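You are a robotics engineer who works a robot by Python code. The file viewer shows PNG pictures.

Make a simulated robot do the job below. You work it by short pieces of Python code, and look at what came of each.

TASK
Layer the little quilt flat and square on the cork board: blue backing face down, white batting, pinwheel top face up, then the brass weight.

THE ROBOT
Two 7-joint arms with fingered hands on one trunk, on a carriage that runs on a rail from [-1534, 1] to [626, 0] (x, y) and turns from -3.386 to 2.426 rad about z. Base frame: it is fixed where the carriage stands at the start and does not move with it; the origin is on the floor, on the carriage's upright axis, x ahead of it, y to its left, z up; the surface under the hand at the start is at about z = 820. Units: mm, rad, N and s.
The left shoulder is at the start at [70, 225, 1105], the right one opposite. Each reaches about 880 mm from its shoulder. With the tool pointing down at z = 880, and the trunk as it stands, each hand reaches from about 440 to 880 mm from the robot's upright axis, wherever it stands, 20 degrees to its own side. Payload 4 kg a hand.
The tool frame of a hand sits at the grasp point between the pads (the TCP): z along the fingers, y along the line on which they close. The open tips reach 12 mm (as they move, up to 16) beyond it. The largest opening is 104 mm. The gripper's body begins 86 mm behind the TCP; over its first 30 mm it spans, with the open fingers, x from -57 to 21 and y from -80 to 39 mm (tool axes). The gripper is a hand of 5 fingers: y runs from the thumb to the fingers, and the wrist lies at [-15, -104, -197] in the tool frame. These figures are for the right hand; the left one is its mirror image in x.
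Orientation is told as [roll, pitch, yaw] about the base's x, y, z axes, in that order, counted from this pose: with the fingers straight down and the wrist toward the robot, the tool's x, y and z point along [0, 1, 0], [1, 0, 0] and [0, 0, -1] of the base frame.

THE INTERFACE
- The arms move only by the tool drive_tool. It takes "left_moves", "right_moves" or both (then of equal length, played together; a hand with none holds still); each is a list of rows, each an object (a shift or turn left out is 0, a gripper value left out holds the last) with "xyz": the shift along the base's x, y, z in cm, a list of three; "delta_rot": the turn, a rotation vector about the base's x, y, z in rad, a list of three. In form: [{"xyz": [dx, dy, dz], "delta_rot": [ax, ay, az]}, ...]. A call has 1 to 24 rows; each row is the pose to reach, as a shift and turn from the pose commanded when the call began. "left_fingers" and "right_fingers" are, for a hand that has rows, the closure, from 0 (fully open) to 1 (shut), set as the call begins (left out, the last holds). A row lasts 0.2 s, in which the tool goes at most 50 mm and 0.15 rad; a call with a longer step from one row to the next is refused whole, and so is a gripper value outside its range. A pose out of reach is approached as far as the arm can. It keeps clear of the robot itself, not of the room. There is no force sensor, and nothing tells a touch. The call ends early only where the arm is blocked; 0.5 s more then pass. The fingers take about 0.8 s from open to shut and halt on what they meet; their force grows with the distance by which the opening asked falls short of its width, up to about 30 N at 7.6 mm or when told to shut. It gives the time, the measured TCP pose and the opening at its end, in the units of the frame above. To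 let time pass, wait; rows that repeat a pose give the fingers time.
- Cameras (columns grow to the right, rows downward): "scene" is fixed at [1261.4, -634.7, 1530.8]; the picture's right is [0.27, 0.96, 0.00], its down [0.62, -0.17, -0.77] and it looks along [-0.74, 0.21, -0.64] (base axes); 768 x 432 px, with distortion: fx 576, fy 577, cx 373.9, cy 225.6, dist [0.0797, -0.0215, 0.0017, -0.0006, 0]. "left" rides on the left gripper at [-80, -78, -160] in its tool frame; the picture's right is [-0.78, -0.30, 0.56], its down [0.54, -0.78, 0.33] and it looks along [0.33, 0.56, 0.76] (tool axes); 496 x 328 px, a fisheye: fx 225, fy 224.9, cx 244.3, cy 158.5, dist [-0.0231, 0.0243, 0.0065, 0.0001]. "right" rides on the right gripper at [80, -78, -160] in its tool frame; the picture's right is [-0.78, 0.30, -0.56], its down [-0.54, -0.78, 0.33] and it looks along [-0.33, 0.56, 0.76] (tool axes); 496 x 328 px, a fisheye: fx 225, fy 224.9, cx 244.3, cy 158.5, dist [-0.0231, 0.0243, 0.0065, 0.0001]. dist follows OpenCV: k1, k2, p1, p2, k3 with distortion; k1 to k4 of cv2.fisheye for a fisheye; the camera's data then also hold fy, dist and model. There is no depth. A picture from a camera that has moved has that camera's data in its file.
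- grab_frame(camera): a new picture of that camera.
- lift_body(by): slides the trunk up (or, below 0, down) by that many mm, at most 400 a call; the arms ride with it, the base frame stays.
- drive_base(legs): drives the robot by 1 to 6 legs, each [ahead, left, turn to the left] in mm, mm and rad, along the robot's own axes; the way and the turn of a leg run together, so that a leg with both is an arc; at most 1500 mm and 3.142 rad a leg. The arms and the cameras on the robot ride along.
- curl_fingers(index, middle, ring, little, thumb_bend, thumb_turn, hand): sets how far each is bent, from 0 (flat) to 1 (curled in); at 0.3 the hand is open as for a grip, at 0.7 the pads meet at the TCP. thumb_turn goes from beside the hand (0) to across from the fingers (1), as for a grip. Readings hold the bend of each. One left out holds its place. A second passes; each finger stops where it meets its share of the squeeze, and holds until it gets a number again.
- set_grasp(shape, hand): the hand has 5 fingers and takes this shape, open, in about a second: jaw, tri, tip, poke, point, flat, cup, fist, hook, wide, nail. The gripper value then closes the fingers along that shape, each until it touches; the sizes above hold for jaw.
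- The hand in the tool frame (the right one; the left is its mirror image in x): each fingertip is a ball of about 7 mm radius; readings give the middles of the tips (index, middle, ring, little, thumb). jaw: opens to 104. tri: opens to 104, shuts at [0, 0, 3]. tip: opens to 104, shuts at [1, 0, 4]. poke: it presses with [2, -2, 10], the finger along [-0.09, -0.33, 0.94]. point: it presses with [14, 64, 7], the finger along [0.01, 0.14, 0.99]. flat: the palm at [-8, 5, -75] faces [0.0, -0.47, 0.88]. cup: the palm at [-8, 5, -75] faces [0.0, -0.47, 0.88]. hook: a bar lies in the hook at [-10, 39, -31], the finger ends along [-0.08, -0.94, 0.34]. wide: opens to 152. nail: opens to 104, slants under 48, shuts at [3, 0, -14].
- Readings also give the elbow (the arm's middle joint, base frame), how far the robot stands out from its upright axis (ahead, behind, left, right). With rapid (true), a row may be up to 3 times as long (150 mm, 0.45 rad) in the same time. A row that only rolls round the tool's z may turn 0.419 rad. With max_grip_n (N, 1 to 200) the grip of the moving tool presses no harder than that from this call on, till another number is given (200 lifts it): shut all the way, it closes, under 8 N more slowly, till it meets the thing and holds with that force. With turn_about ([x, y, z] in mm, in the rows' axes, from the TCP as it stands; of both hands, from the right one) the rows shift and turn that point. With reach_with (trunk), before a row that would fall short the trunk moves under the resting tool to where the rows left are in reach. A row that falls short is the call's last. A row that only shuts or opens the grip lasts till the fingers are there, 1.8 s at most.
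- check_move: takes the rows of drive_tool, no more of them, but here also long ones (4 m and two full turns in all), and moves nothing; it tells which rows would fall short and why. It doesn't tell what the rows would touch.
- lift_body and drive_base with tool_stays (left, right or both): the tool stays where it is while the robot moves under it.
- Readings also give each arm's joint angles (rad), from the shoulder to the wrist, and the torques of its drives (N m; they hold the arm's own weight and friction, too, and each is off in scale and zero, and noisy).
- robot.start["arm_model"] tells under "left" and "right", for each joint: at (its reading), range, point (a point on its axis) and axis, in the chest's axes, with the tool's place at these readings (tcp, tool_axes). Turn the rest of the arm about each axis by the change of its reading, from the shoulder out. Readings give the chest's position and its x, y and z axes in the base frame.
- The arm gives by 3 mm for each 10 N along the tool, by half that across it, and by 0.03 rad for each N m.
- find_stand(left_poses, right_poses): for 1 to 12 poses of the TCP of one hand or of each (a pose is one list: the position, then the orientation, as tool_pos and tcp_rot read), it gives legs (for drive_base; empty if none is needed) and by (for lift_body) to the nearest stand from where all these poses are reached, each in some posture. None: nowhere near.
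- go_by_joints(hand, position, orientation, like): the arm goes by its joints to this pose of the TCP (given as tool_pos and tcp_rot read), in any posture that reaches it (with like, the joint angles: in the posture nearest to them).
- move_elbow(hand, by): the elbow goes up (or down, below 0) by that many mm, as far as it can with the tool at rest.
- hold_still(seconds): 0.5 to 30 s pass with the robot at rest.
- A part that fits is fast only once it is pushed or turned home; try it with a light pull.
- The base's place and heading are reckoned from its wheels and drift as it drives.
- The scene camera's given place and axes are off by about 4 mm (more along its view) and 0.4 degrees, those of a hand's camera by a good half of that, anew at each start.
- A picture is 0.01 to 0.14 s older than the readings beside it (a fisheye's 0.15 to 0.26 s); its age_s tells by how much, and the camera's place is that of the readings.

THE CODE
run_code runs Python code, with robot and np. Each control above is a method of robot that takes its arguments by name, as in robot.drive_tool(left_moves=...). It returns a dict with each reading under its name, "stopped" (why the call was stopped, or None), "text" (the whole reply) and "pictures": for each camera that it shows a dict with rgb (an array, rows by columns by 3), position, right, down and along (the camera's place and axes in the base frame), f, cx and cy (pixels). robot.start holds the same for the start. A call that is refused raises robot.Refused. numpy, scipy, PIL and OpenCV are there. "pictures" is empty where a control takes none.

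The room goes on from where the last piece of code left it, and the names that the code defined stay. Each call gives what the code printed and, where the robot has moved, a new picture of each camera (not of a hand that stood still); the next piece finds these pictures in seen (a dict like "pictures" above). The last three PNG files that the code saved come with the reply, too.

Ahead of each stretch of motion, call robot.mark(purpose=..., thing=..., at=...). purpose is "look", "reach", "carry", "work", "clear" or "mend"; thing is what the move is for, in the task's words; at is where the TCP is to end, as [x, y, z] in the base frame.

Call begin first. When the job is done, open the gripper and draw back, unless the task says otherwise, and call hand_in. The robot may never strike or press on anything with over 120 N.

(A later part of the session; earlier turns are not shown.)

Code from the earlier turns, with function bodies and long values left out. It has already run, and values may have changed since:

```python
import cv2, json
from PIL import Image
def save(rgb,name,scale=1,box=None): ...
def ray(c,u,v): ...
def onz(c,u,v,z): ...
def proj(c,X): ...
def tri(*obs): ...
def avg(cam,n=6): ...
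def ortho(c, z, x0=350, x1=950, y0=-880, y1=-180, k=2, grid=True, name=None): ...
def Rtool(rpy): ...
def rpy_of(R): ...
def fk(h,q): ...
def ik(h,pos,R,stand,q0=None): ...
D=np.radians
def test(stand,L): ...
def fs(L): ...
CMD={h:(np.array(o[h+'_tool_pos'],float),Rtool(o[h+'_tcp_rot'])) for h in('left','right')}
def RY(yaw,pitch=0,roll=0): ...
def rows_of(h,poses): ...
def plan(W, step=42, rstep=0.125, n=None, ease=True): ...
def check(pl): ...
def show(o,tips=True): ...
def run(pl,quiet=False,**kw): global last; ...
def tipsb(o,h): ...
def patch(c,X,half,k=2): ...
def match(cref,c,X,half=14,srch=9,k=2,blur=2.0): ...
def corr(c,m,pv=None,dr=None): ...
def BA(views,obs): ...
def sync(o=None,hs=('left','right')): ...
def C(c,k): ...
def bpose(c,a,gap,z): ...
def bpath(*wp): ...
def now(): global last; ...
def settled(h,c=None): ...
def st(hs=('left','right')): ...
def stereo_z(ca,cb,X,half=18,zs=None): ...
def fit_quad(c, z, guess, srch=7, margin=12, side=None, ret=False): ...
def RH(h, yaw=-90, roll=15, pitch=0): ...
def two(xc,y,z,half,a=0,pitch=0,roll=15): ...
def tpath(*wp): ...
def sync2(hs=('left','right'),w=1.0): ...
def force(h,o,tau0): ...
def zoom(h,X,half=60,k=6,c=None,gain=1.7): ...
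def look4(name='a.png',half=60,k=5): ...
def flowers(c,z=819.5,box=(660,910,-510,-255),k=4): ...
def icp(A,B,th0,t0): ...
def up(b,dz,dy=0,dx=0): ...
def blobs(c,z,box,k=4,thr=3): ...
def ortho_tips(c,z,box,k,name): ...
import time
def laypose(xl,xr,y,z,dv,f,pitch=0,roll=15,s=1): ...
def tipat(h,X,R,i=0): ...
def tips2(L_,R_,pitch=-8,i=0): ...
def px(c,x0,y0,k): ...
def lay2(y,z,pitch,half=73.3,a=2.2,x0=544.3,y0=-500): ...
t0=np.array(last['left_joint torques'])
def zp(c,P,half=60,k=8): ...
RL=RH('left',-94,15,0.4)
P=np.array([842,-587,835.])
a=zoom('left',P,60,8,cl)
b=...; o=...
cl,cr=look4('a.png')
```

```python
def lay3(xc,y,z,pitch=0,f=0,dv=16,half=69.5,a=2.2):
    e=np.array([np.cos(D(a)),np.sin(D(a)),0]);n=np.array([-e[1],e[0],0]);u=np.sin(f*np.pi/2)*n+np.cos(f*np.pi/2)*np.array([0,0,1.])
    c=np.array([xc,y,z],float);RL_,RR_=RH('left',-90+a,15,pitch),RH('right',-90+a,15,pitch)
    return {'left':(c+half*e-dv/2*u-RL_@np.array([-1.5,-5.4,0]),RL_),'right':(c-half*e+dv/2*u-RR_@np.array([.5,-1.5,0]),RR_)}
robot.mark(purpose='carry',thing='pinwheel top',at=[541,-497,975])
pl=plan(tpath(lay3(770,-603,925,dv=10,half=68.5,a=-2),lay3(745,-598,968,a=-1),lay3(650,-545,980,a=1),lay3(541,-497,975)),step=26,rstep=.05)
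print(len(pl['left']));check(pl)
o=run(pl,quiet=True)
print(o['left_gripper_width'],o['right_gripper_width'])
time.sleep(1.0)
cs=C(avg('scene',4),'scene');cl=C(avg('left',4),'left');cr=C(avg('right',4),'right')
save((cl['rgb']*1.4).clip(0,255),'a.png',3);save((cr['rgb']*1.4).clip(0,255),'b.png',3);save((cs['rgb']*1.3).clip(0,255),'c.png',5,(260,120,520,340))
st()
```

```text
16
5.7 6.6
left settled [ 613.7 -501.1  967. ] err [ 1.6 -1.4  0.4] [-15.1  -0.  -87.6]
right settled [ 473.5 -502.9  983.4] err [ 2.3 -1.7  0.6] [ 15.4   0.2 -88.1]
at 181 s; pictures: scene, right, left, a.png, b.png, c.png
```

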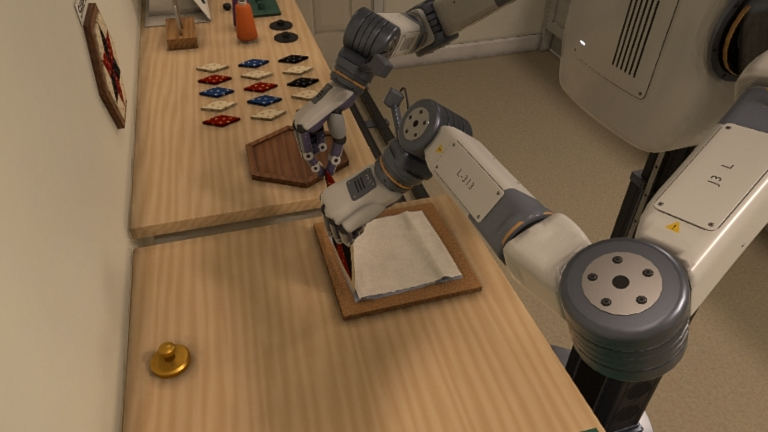

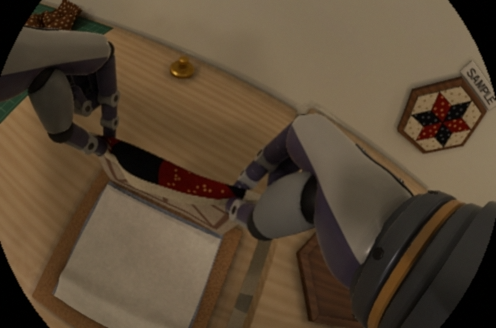

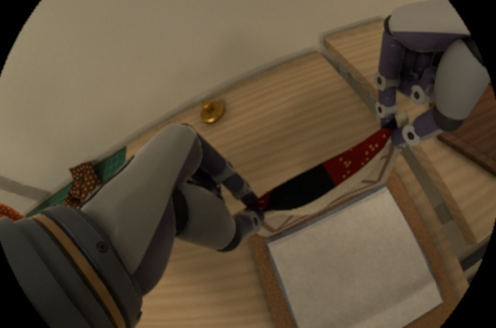

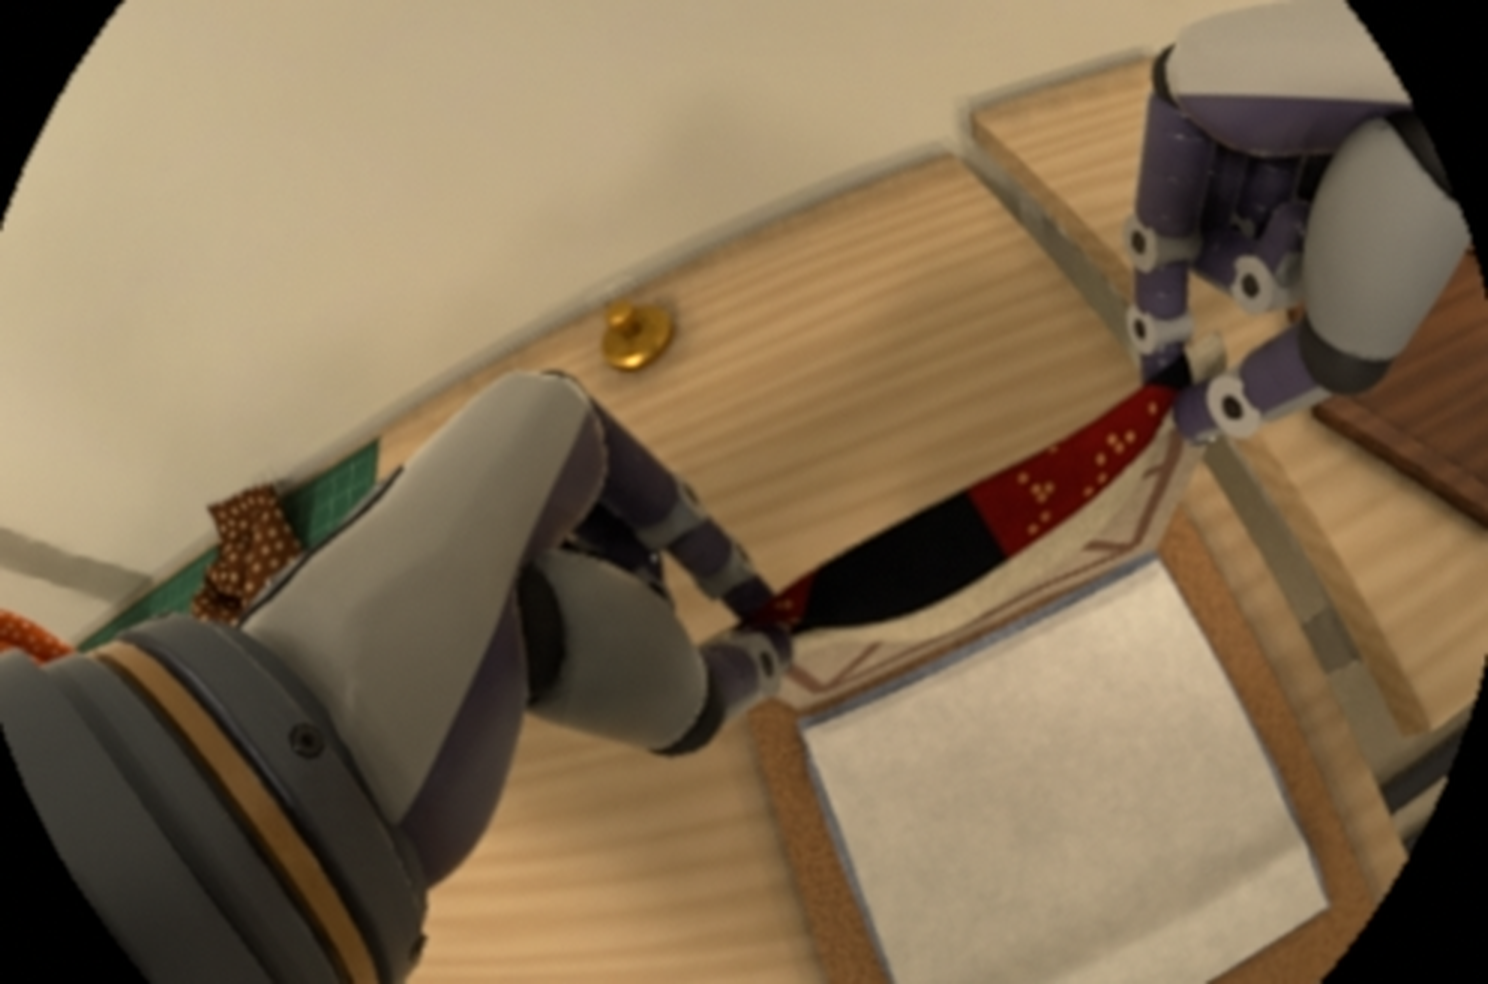

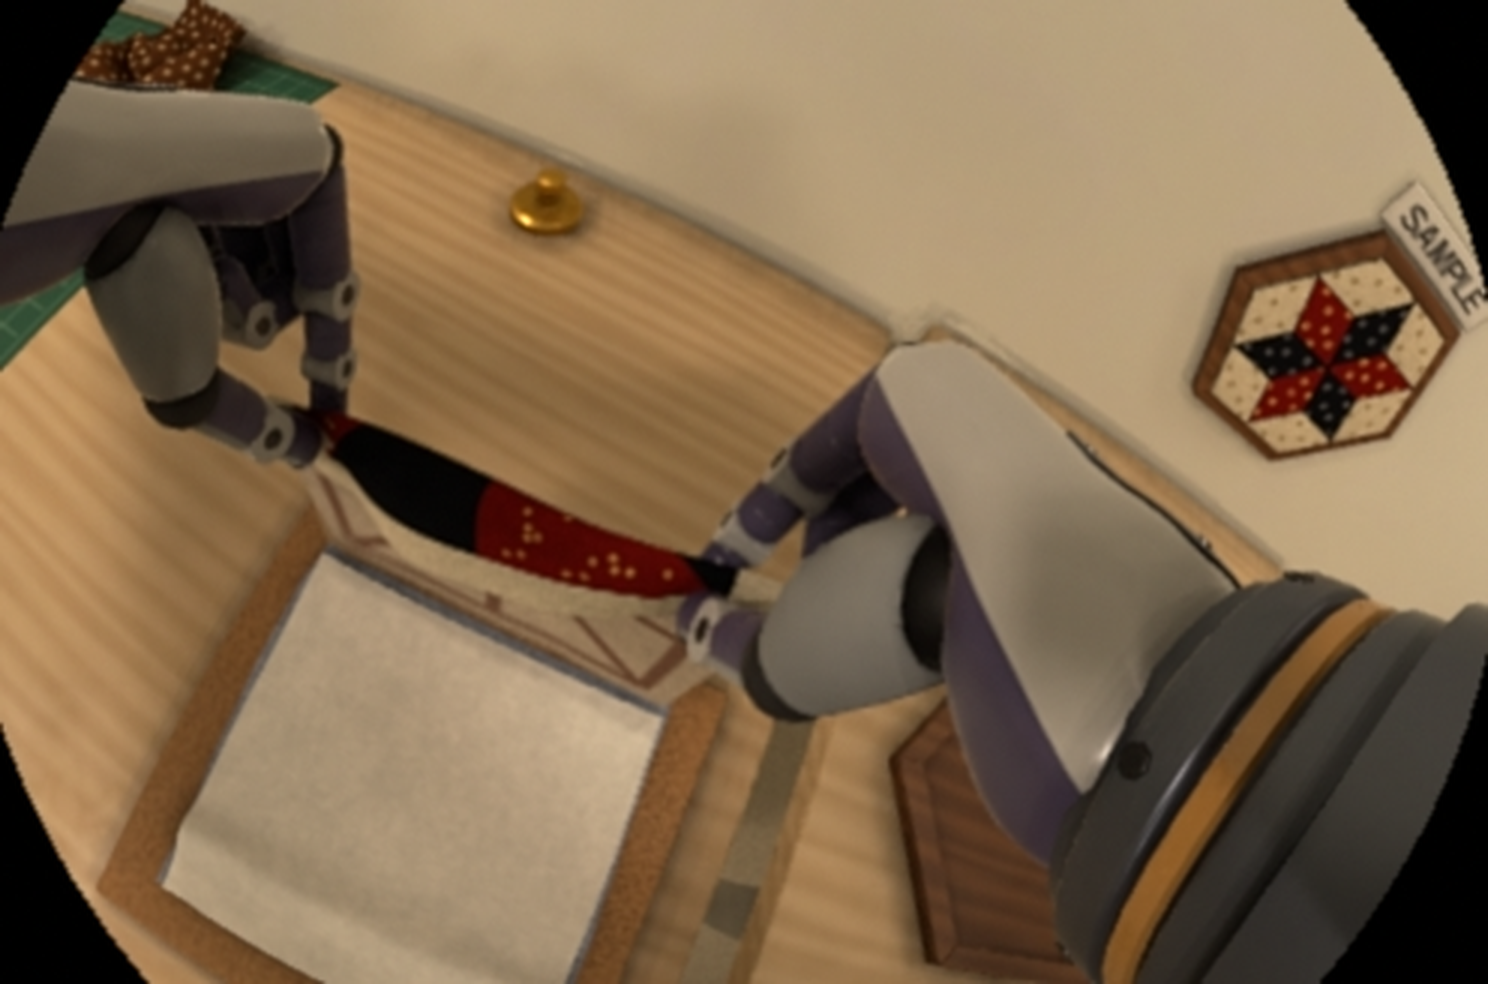

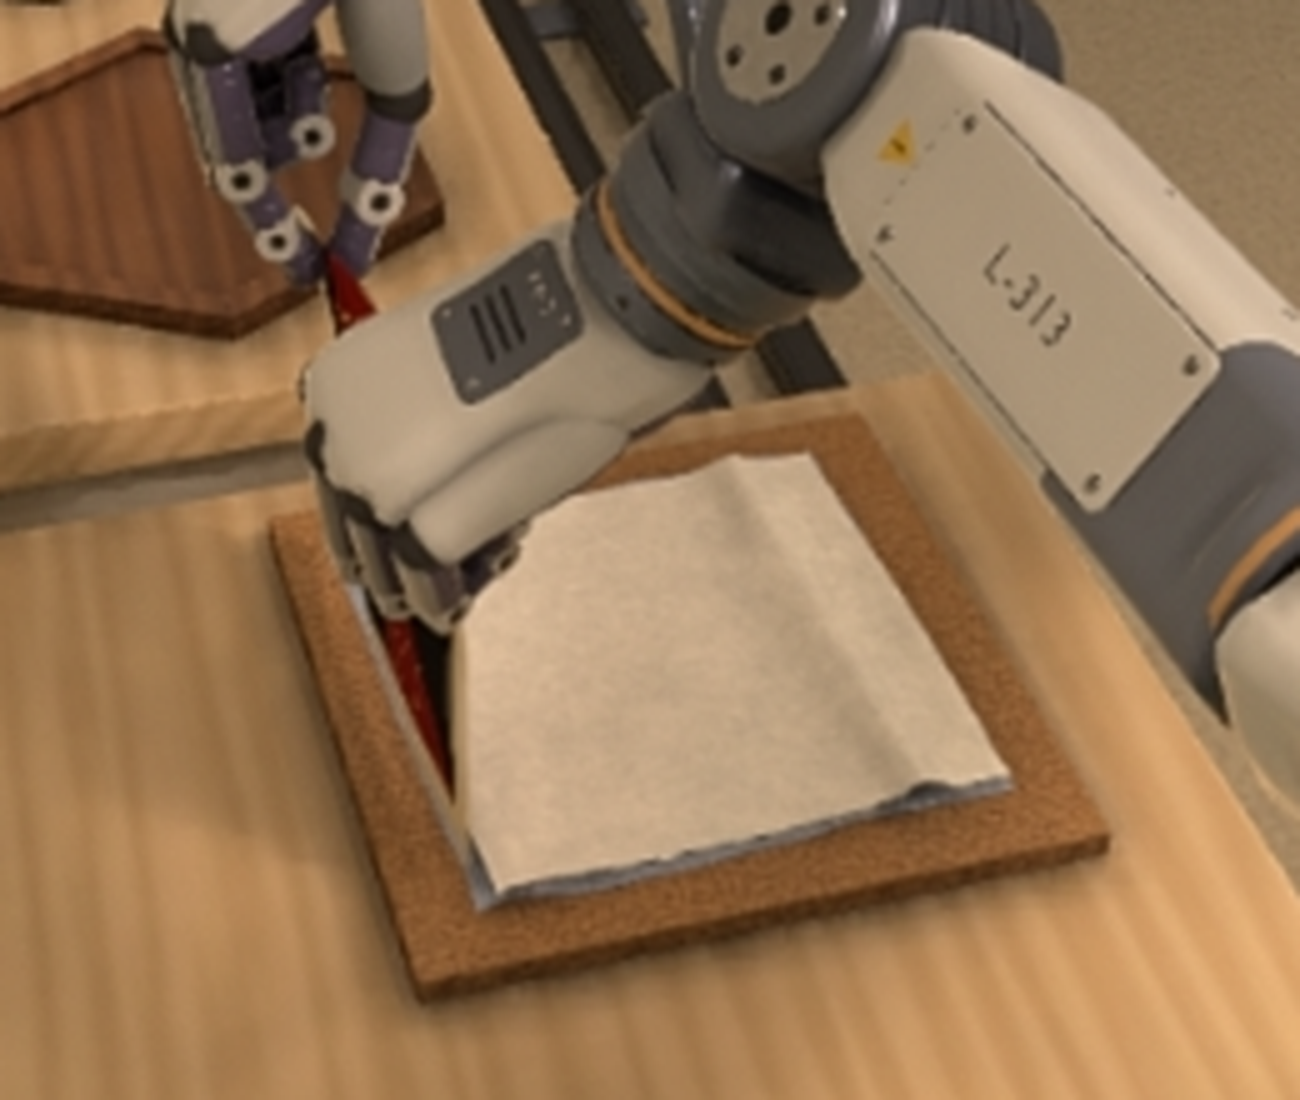

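```python
cl=C(avg('left',8),'left');cr=C(avg('right',8),'right');cs=C(avg('scene',6),'scene')
def crop(c,x0,y0,w,h,k,g=1.5):
    return cv2.resize((np.asarray(c['rgb'])[y0:y0+h,x0:x0+w]*g).clip(0,255).astype(np.uint8),None,fx=k,fy=k,interpolation=cv2.INTER_CUBIC)
Image.fromarray(np.concatenate([np.concatenate([crop(cl,245,205,50,50,12),crop(cl,355,155,50,50,12)],1),np.concatenate([crop(cr,90,150,50,50,12),crop(cr,190,200,50,50,12)],1)],0)).save('a.png')
Image.fromarray(crop(cs,320,225,60,90,12)).save('b.png')
```

```text
at 182 s; pictures: a.png, b.png
```

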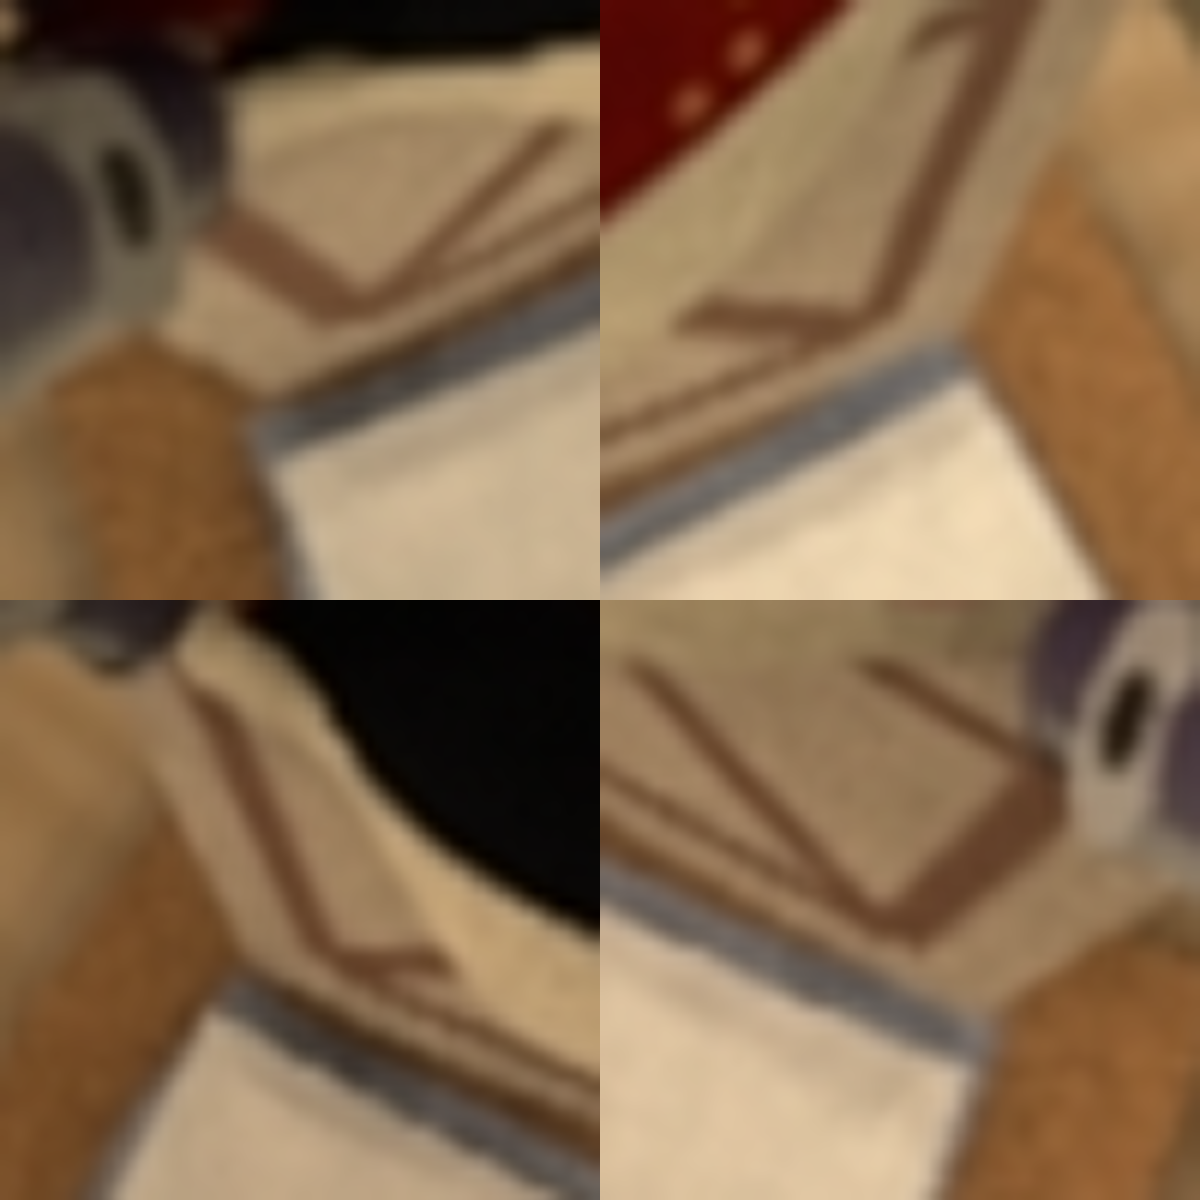

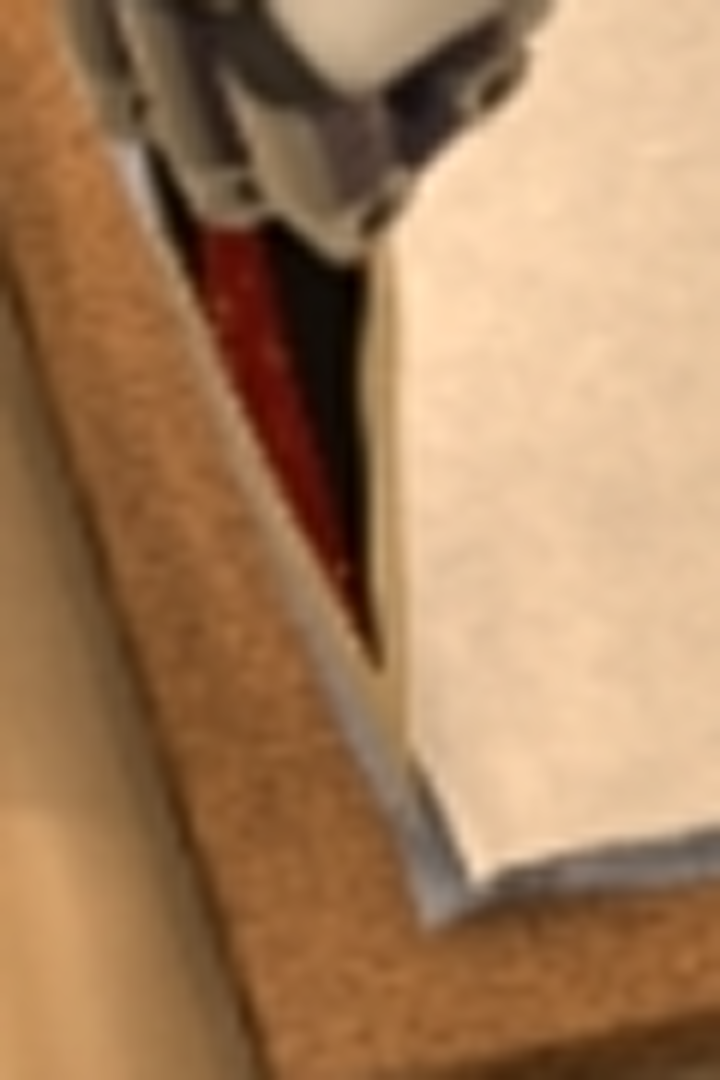

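```python
a=px(cl,245,205,12);b=px(cl,355,155,12);c_=px(cr,90,150,12);d=px(cr,190,200,12);s=px(cs,320,225,12)
print('L outer',tri(a(265,408),c_(243,366)),tri(a(265,408),c_(243,366),s(408,775)))
print('L seam',tri(a(322,326),c_(318,366)))
print('R outer',tri(b(368,322),d(375,418)))
print('R seam',tri(b(292,316),d(322,352)))
print('white L',tri(a(270,465),c_(212,412),s(478,885)),'white R',tri(b(372,378),d(378,470)))
print('blue L',tri(a(243,420),c_(235,378),s(425,932)),'blue R',tri(b(360,338),d(402,432)))
W=fit_quad(cs,836,[(450,-494),(637,-487),(630,-300),(443,-307)])
```

```text
L outer (array([ 632.2, -490.3,  850.7]), [1.2, 1.2]) (array([ 631.3, -490.9,  852.7]), [2.3, 0.2, 2.1])
L seam (array([ 622.8, -495.4,  853.7]), [0.3, 0.3])
R outer (array([ 456.3, -494.4,  858. ]), [1.4, 1.4])
R seam (array([ 465.2, -498.3,  860.9]), [1.3, 1.3])
white L (array([ 637.4, -486. ,  836.9]), [1.1, 1.5, 0.8]) white R (array([ 449.8, -493.8,  834.7]), [1.6, 1.6])
blue L (array([ 639.6, -493.2,  831.7]), [0.8, 0.8, 0.1]) blue R (array([ 449. , -498.9,  835.9]), [1.9, 1.9])
corners [[449.0, -502.4], [639.3, -485.1], [630.0, -302.1], [446.1, -311.7]] ctr [ 541.1 -400.3] sides [191.1 183.2 184.2 190.7] ang [5.2 2.9 3.  0.9] [(34, 55), (37, 55), (52, 55), (23, 55)]
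at 182 s; pictures: none, as the robot has not moved
```

```python
def L3(y,z,pitch,f,dv=10.5):return lay3(537-(y+497)*np.tan(D(2.2)),y,z,pitch,f,dv)
robot.mark(purpose='carry',thing='pinwheel top',at=[533,-393,874])
pl=plan(tpath(L3(-497,968,0,0),L3(-497,958.4,0,0),L3(-469.6,944.5,-1,0),L3(-442,918.5,-3,1),L3(-414.6,892.5,-6,1),L3(-393,875,-9,1)),step=13,rstep=.05)
print(len(pl['left']));check(pl)
o=run(pl,quiet=True)
print(o['left_gripper_width'],o['right_gripper_width'])
time.sleep(.6)
cs=C(avg('scene',6),'scene');cl=C(avg('left',6),'left');cr=C(avg('right',6),'right')
box=(410,670,-530,-270)
ortho_tips(cs,838,box,4,'a.png');ortho_tips(cl,838,box,4,'b.png');ortho_tips(cr,838,box,4,'c.png')
st()
```

```text
15
5.7 6.6
left settled [ 605.5 -399.   875.3] err [1.2 1.8 1.5] [-15.1   9.  -87.7]
right settled [ 463.8 -389.9  873.2] err [ 0.8  2.  -1.4] [ 15.    9.2 -87.8]
at 186 s; pictures: scene, right, left, a.png, b.png, c.png
```

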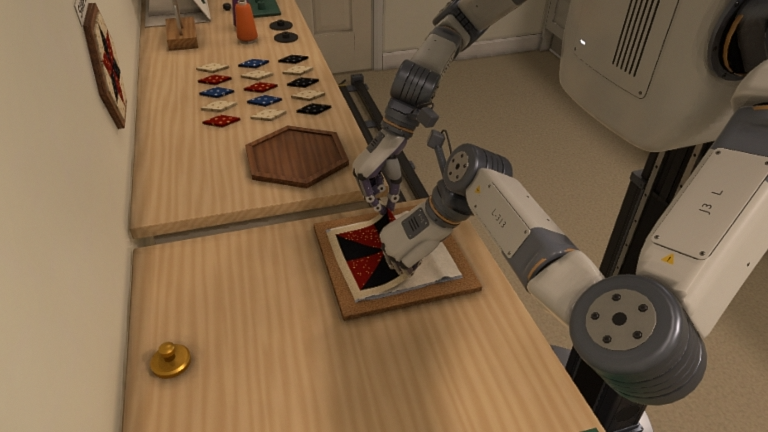

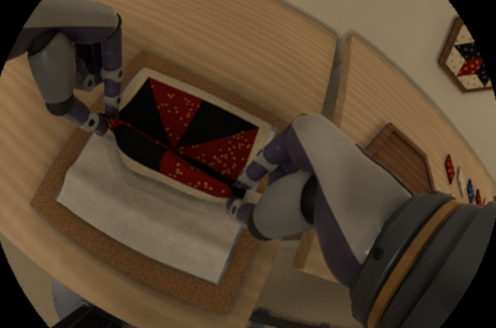

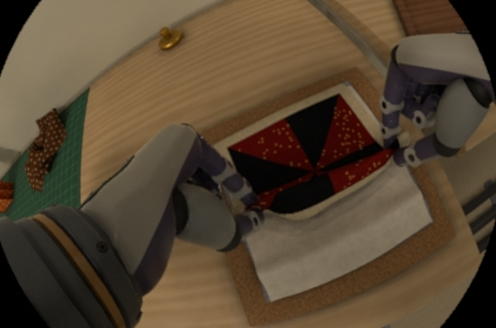

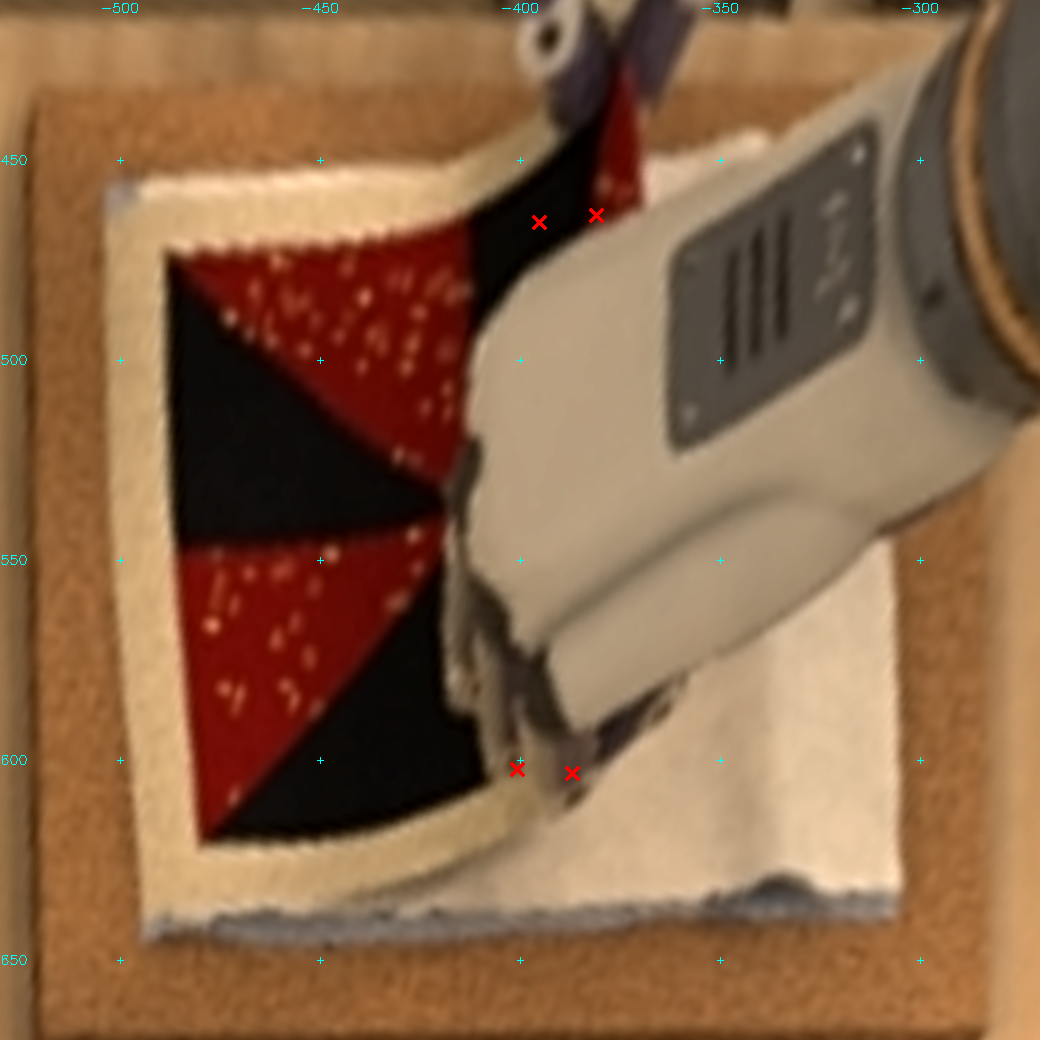

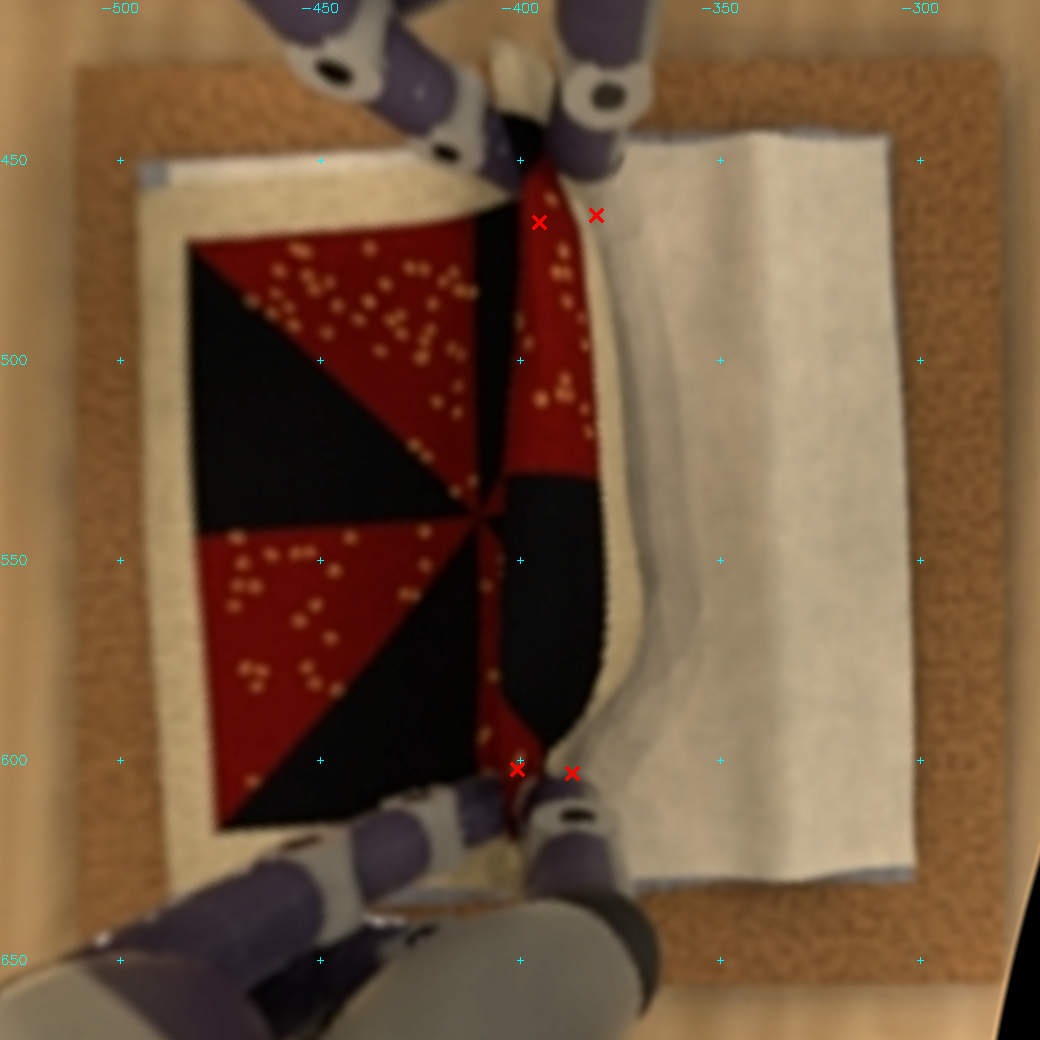

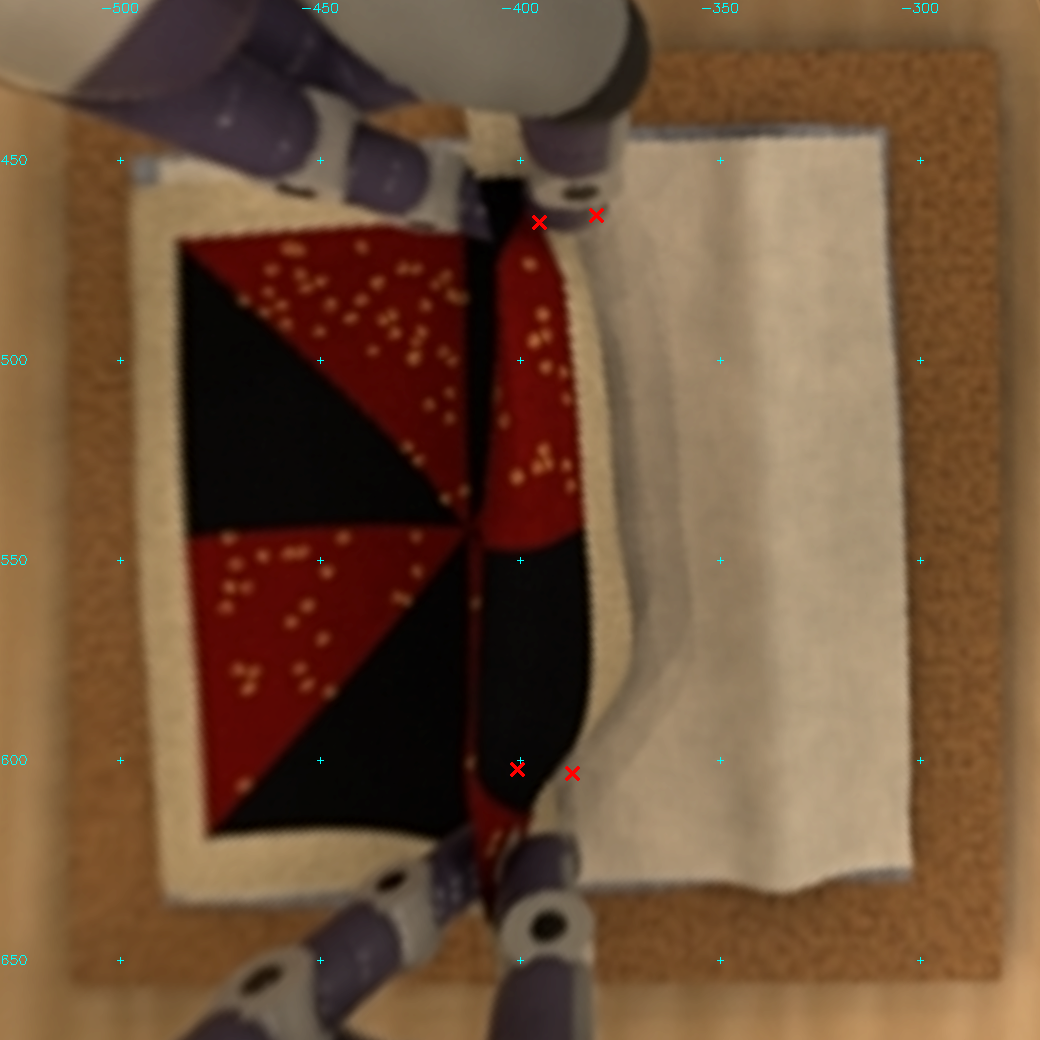

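```python
robot.mark(purpose='carry',thing='pinwheel top',at=[532,-384,874])
b=dict(CMD)
o=run(plan(tpath(up(b,-1,9,-0.8)),step=4),quiet=True)
time.sleep(.4)
cs=C(avg('scene',6),'scene');cl=C(avg('left',6),'left');cr=C(avg('right',6),'right')
ortho_tips(cs,837,box,4,'a.png');ortho_tips(cl,837,box,4,'b.png');ortho_tips(cr,837,box,4,'c.png')
st()
```

```text
left settled [ 603.8 -392.8  874.1] err [ 0.3 -1.   1.4] [-15.1   8.9 -87.6]
right settled [ 461.5 -383.5  874.7] err [-0.6 -0.6  1. ] [ 14.9   9.1 -87.8]
at 187 s; pictures: scene, right, left, a.png, b.png, c.png
```

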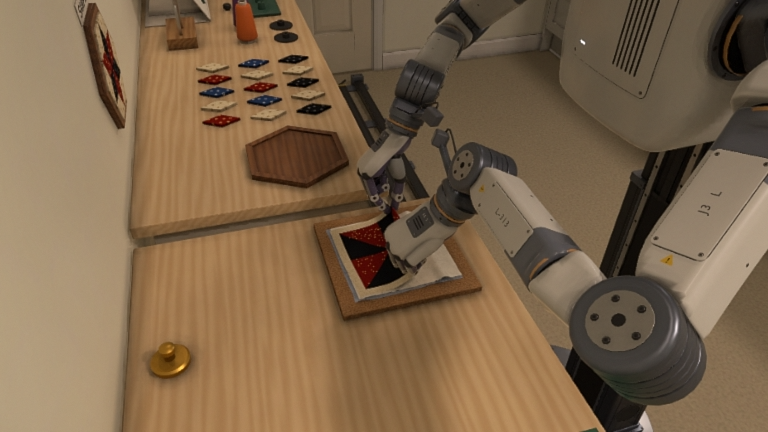

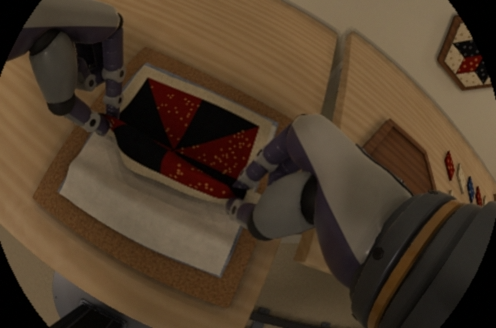

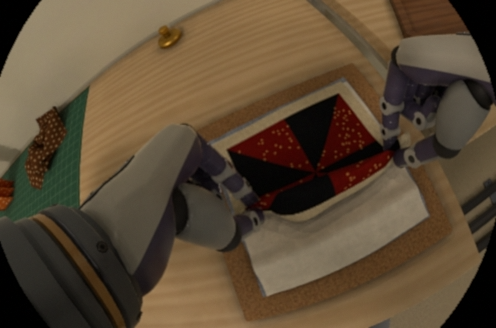

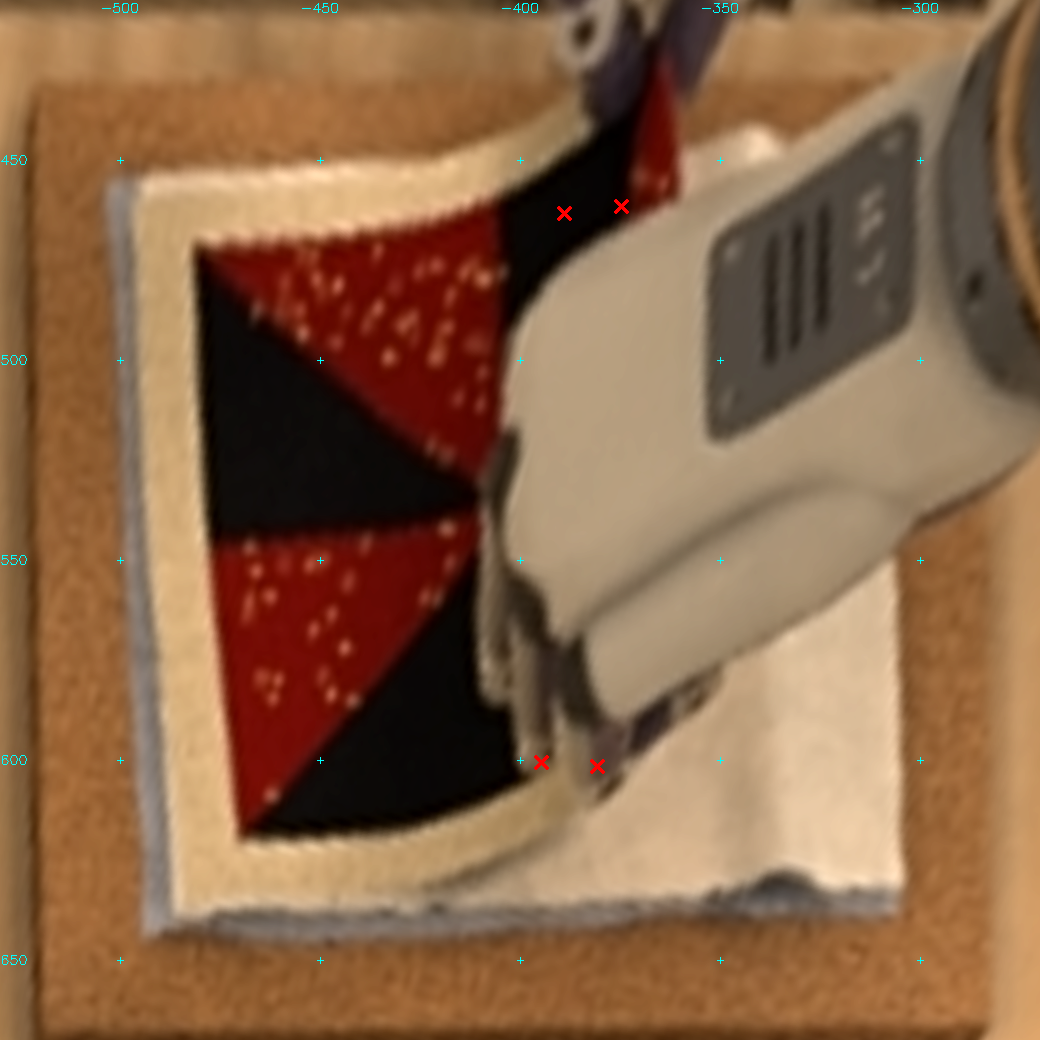

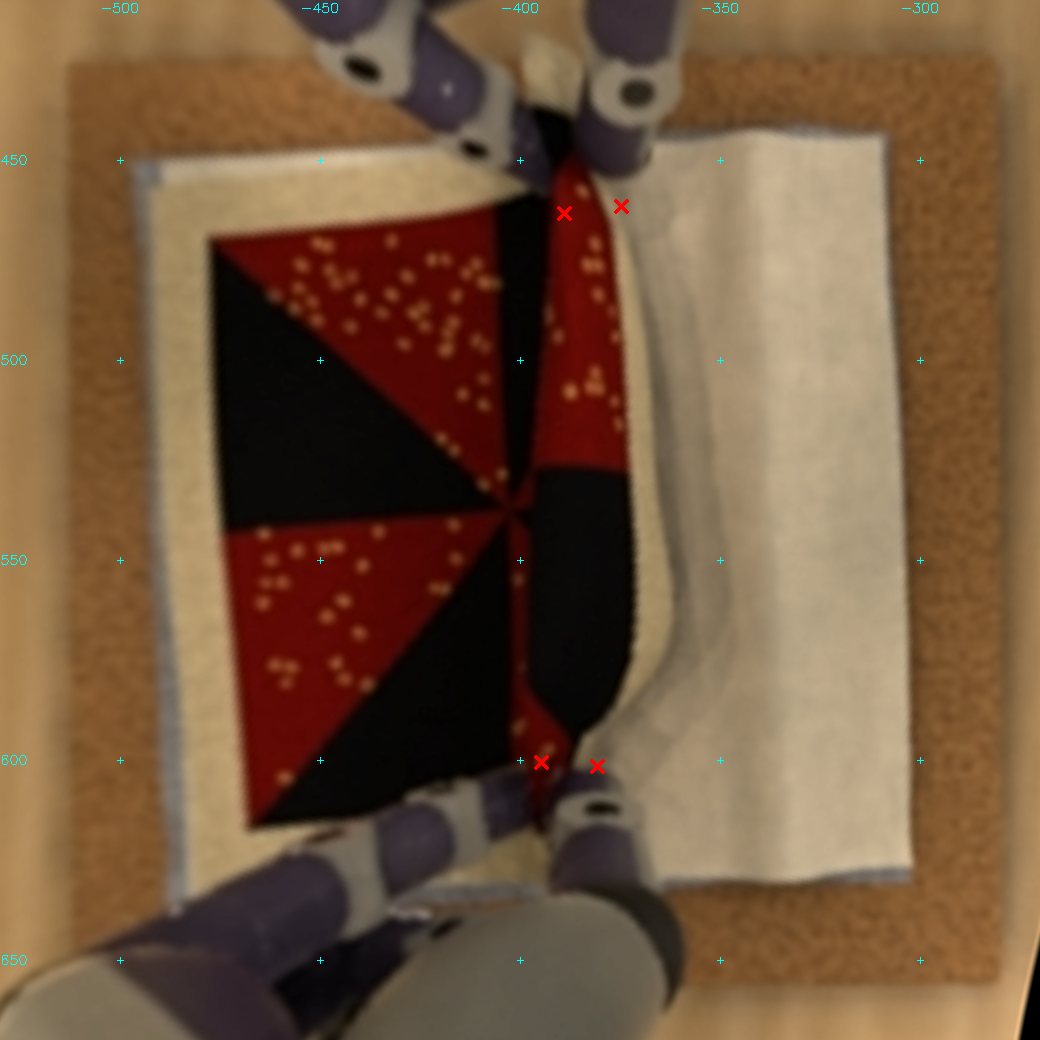

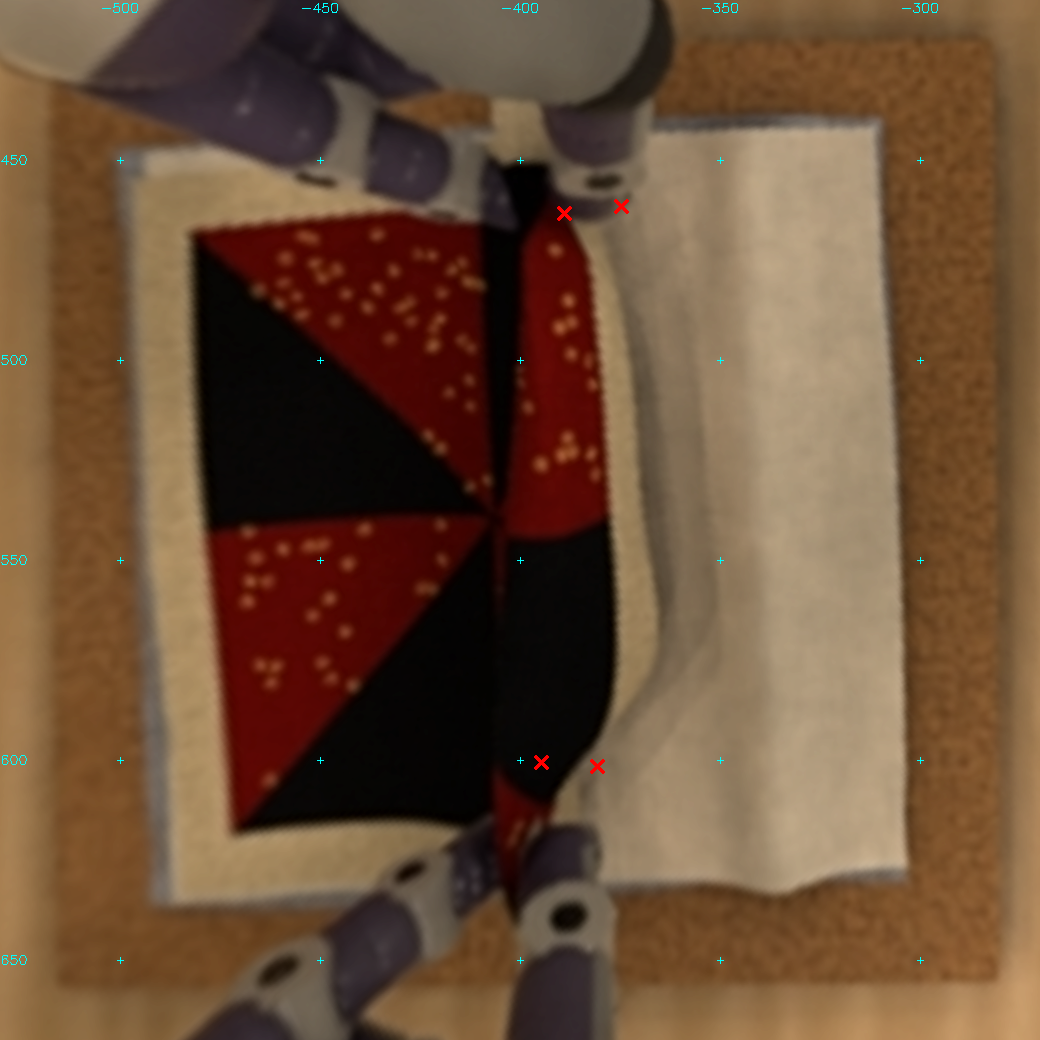

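```python
robot.mark(purpose='clear',thing='pinwheel top',at=[532,-380,925])
b=dict(CMD)
pl=tpath(up(b,0,1),up(b,4,4),up(b,11,6),up(b,19,7),up(b,34,5),up(b,46,0))
o=run(pl,quiet=True,left_fingers=.56,right_fingers=.56)
time.sleep(.6)
cs=C(avg('scene',6),'scene');cl=C(avg('left',6),'left');cr=C(avg('right',6),'right')
ortho_tips(cs,837,box,4,'a.png');ortho_tips(cl,837,box,4,'b.png');ortho_tips(cr,837,box,4,'c.png')
st()
```

```text
left settled [ 603.3 -391.2  921. ] err [-0.2  0.6  2.3] [-15.    9.  -87.7]
right settled [ 461.6 -383.4  918. ] err [-0.5 -0.5 -1.6] [ 14.8   9.1 -87.9]
at 190 s; pictures: scene, right, left, a.png, b.png, c.png
```

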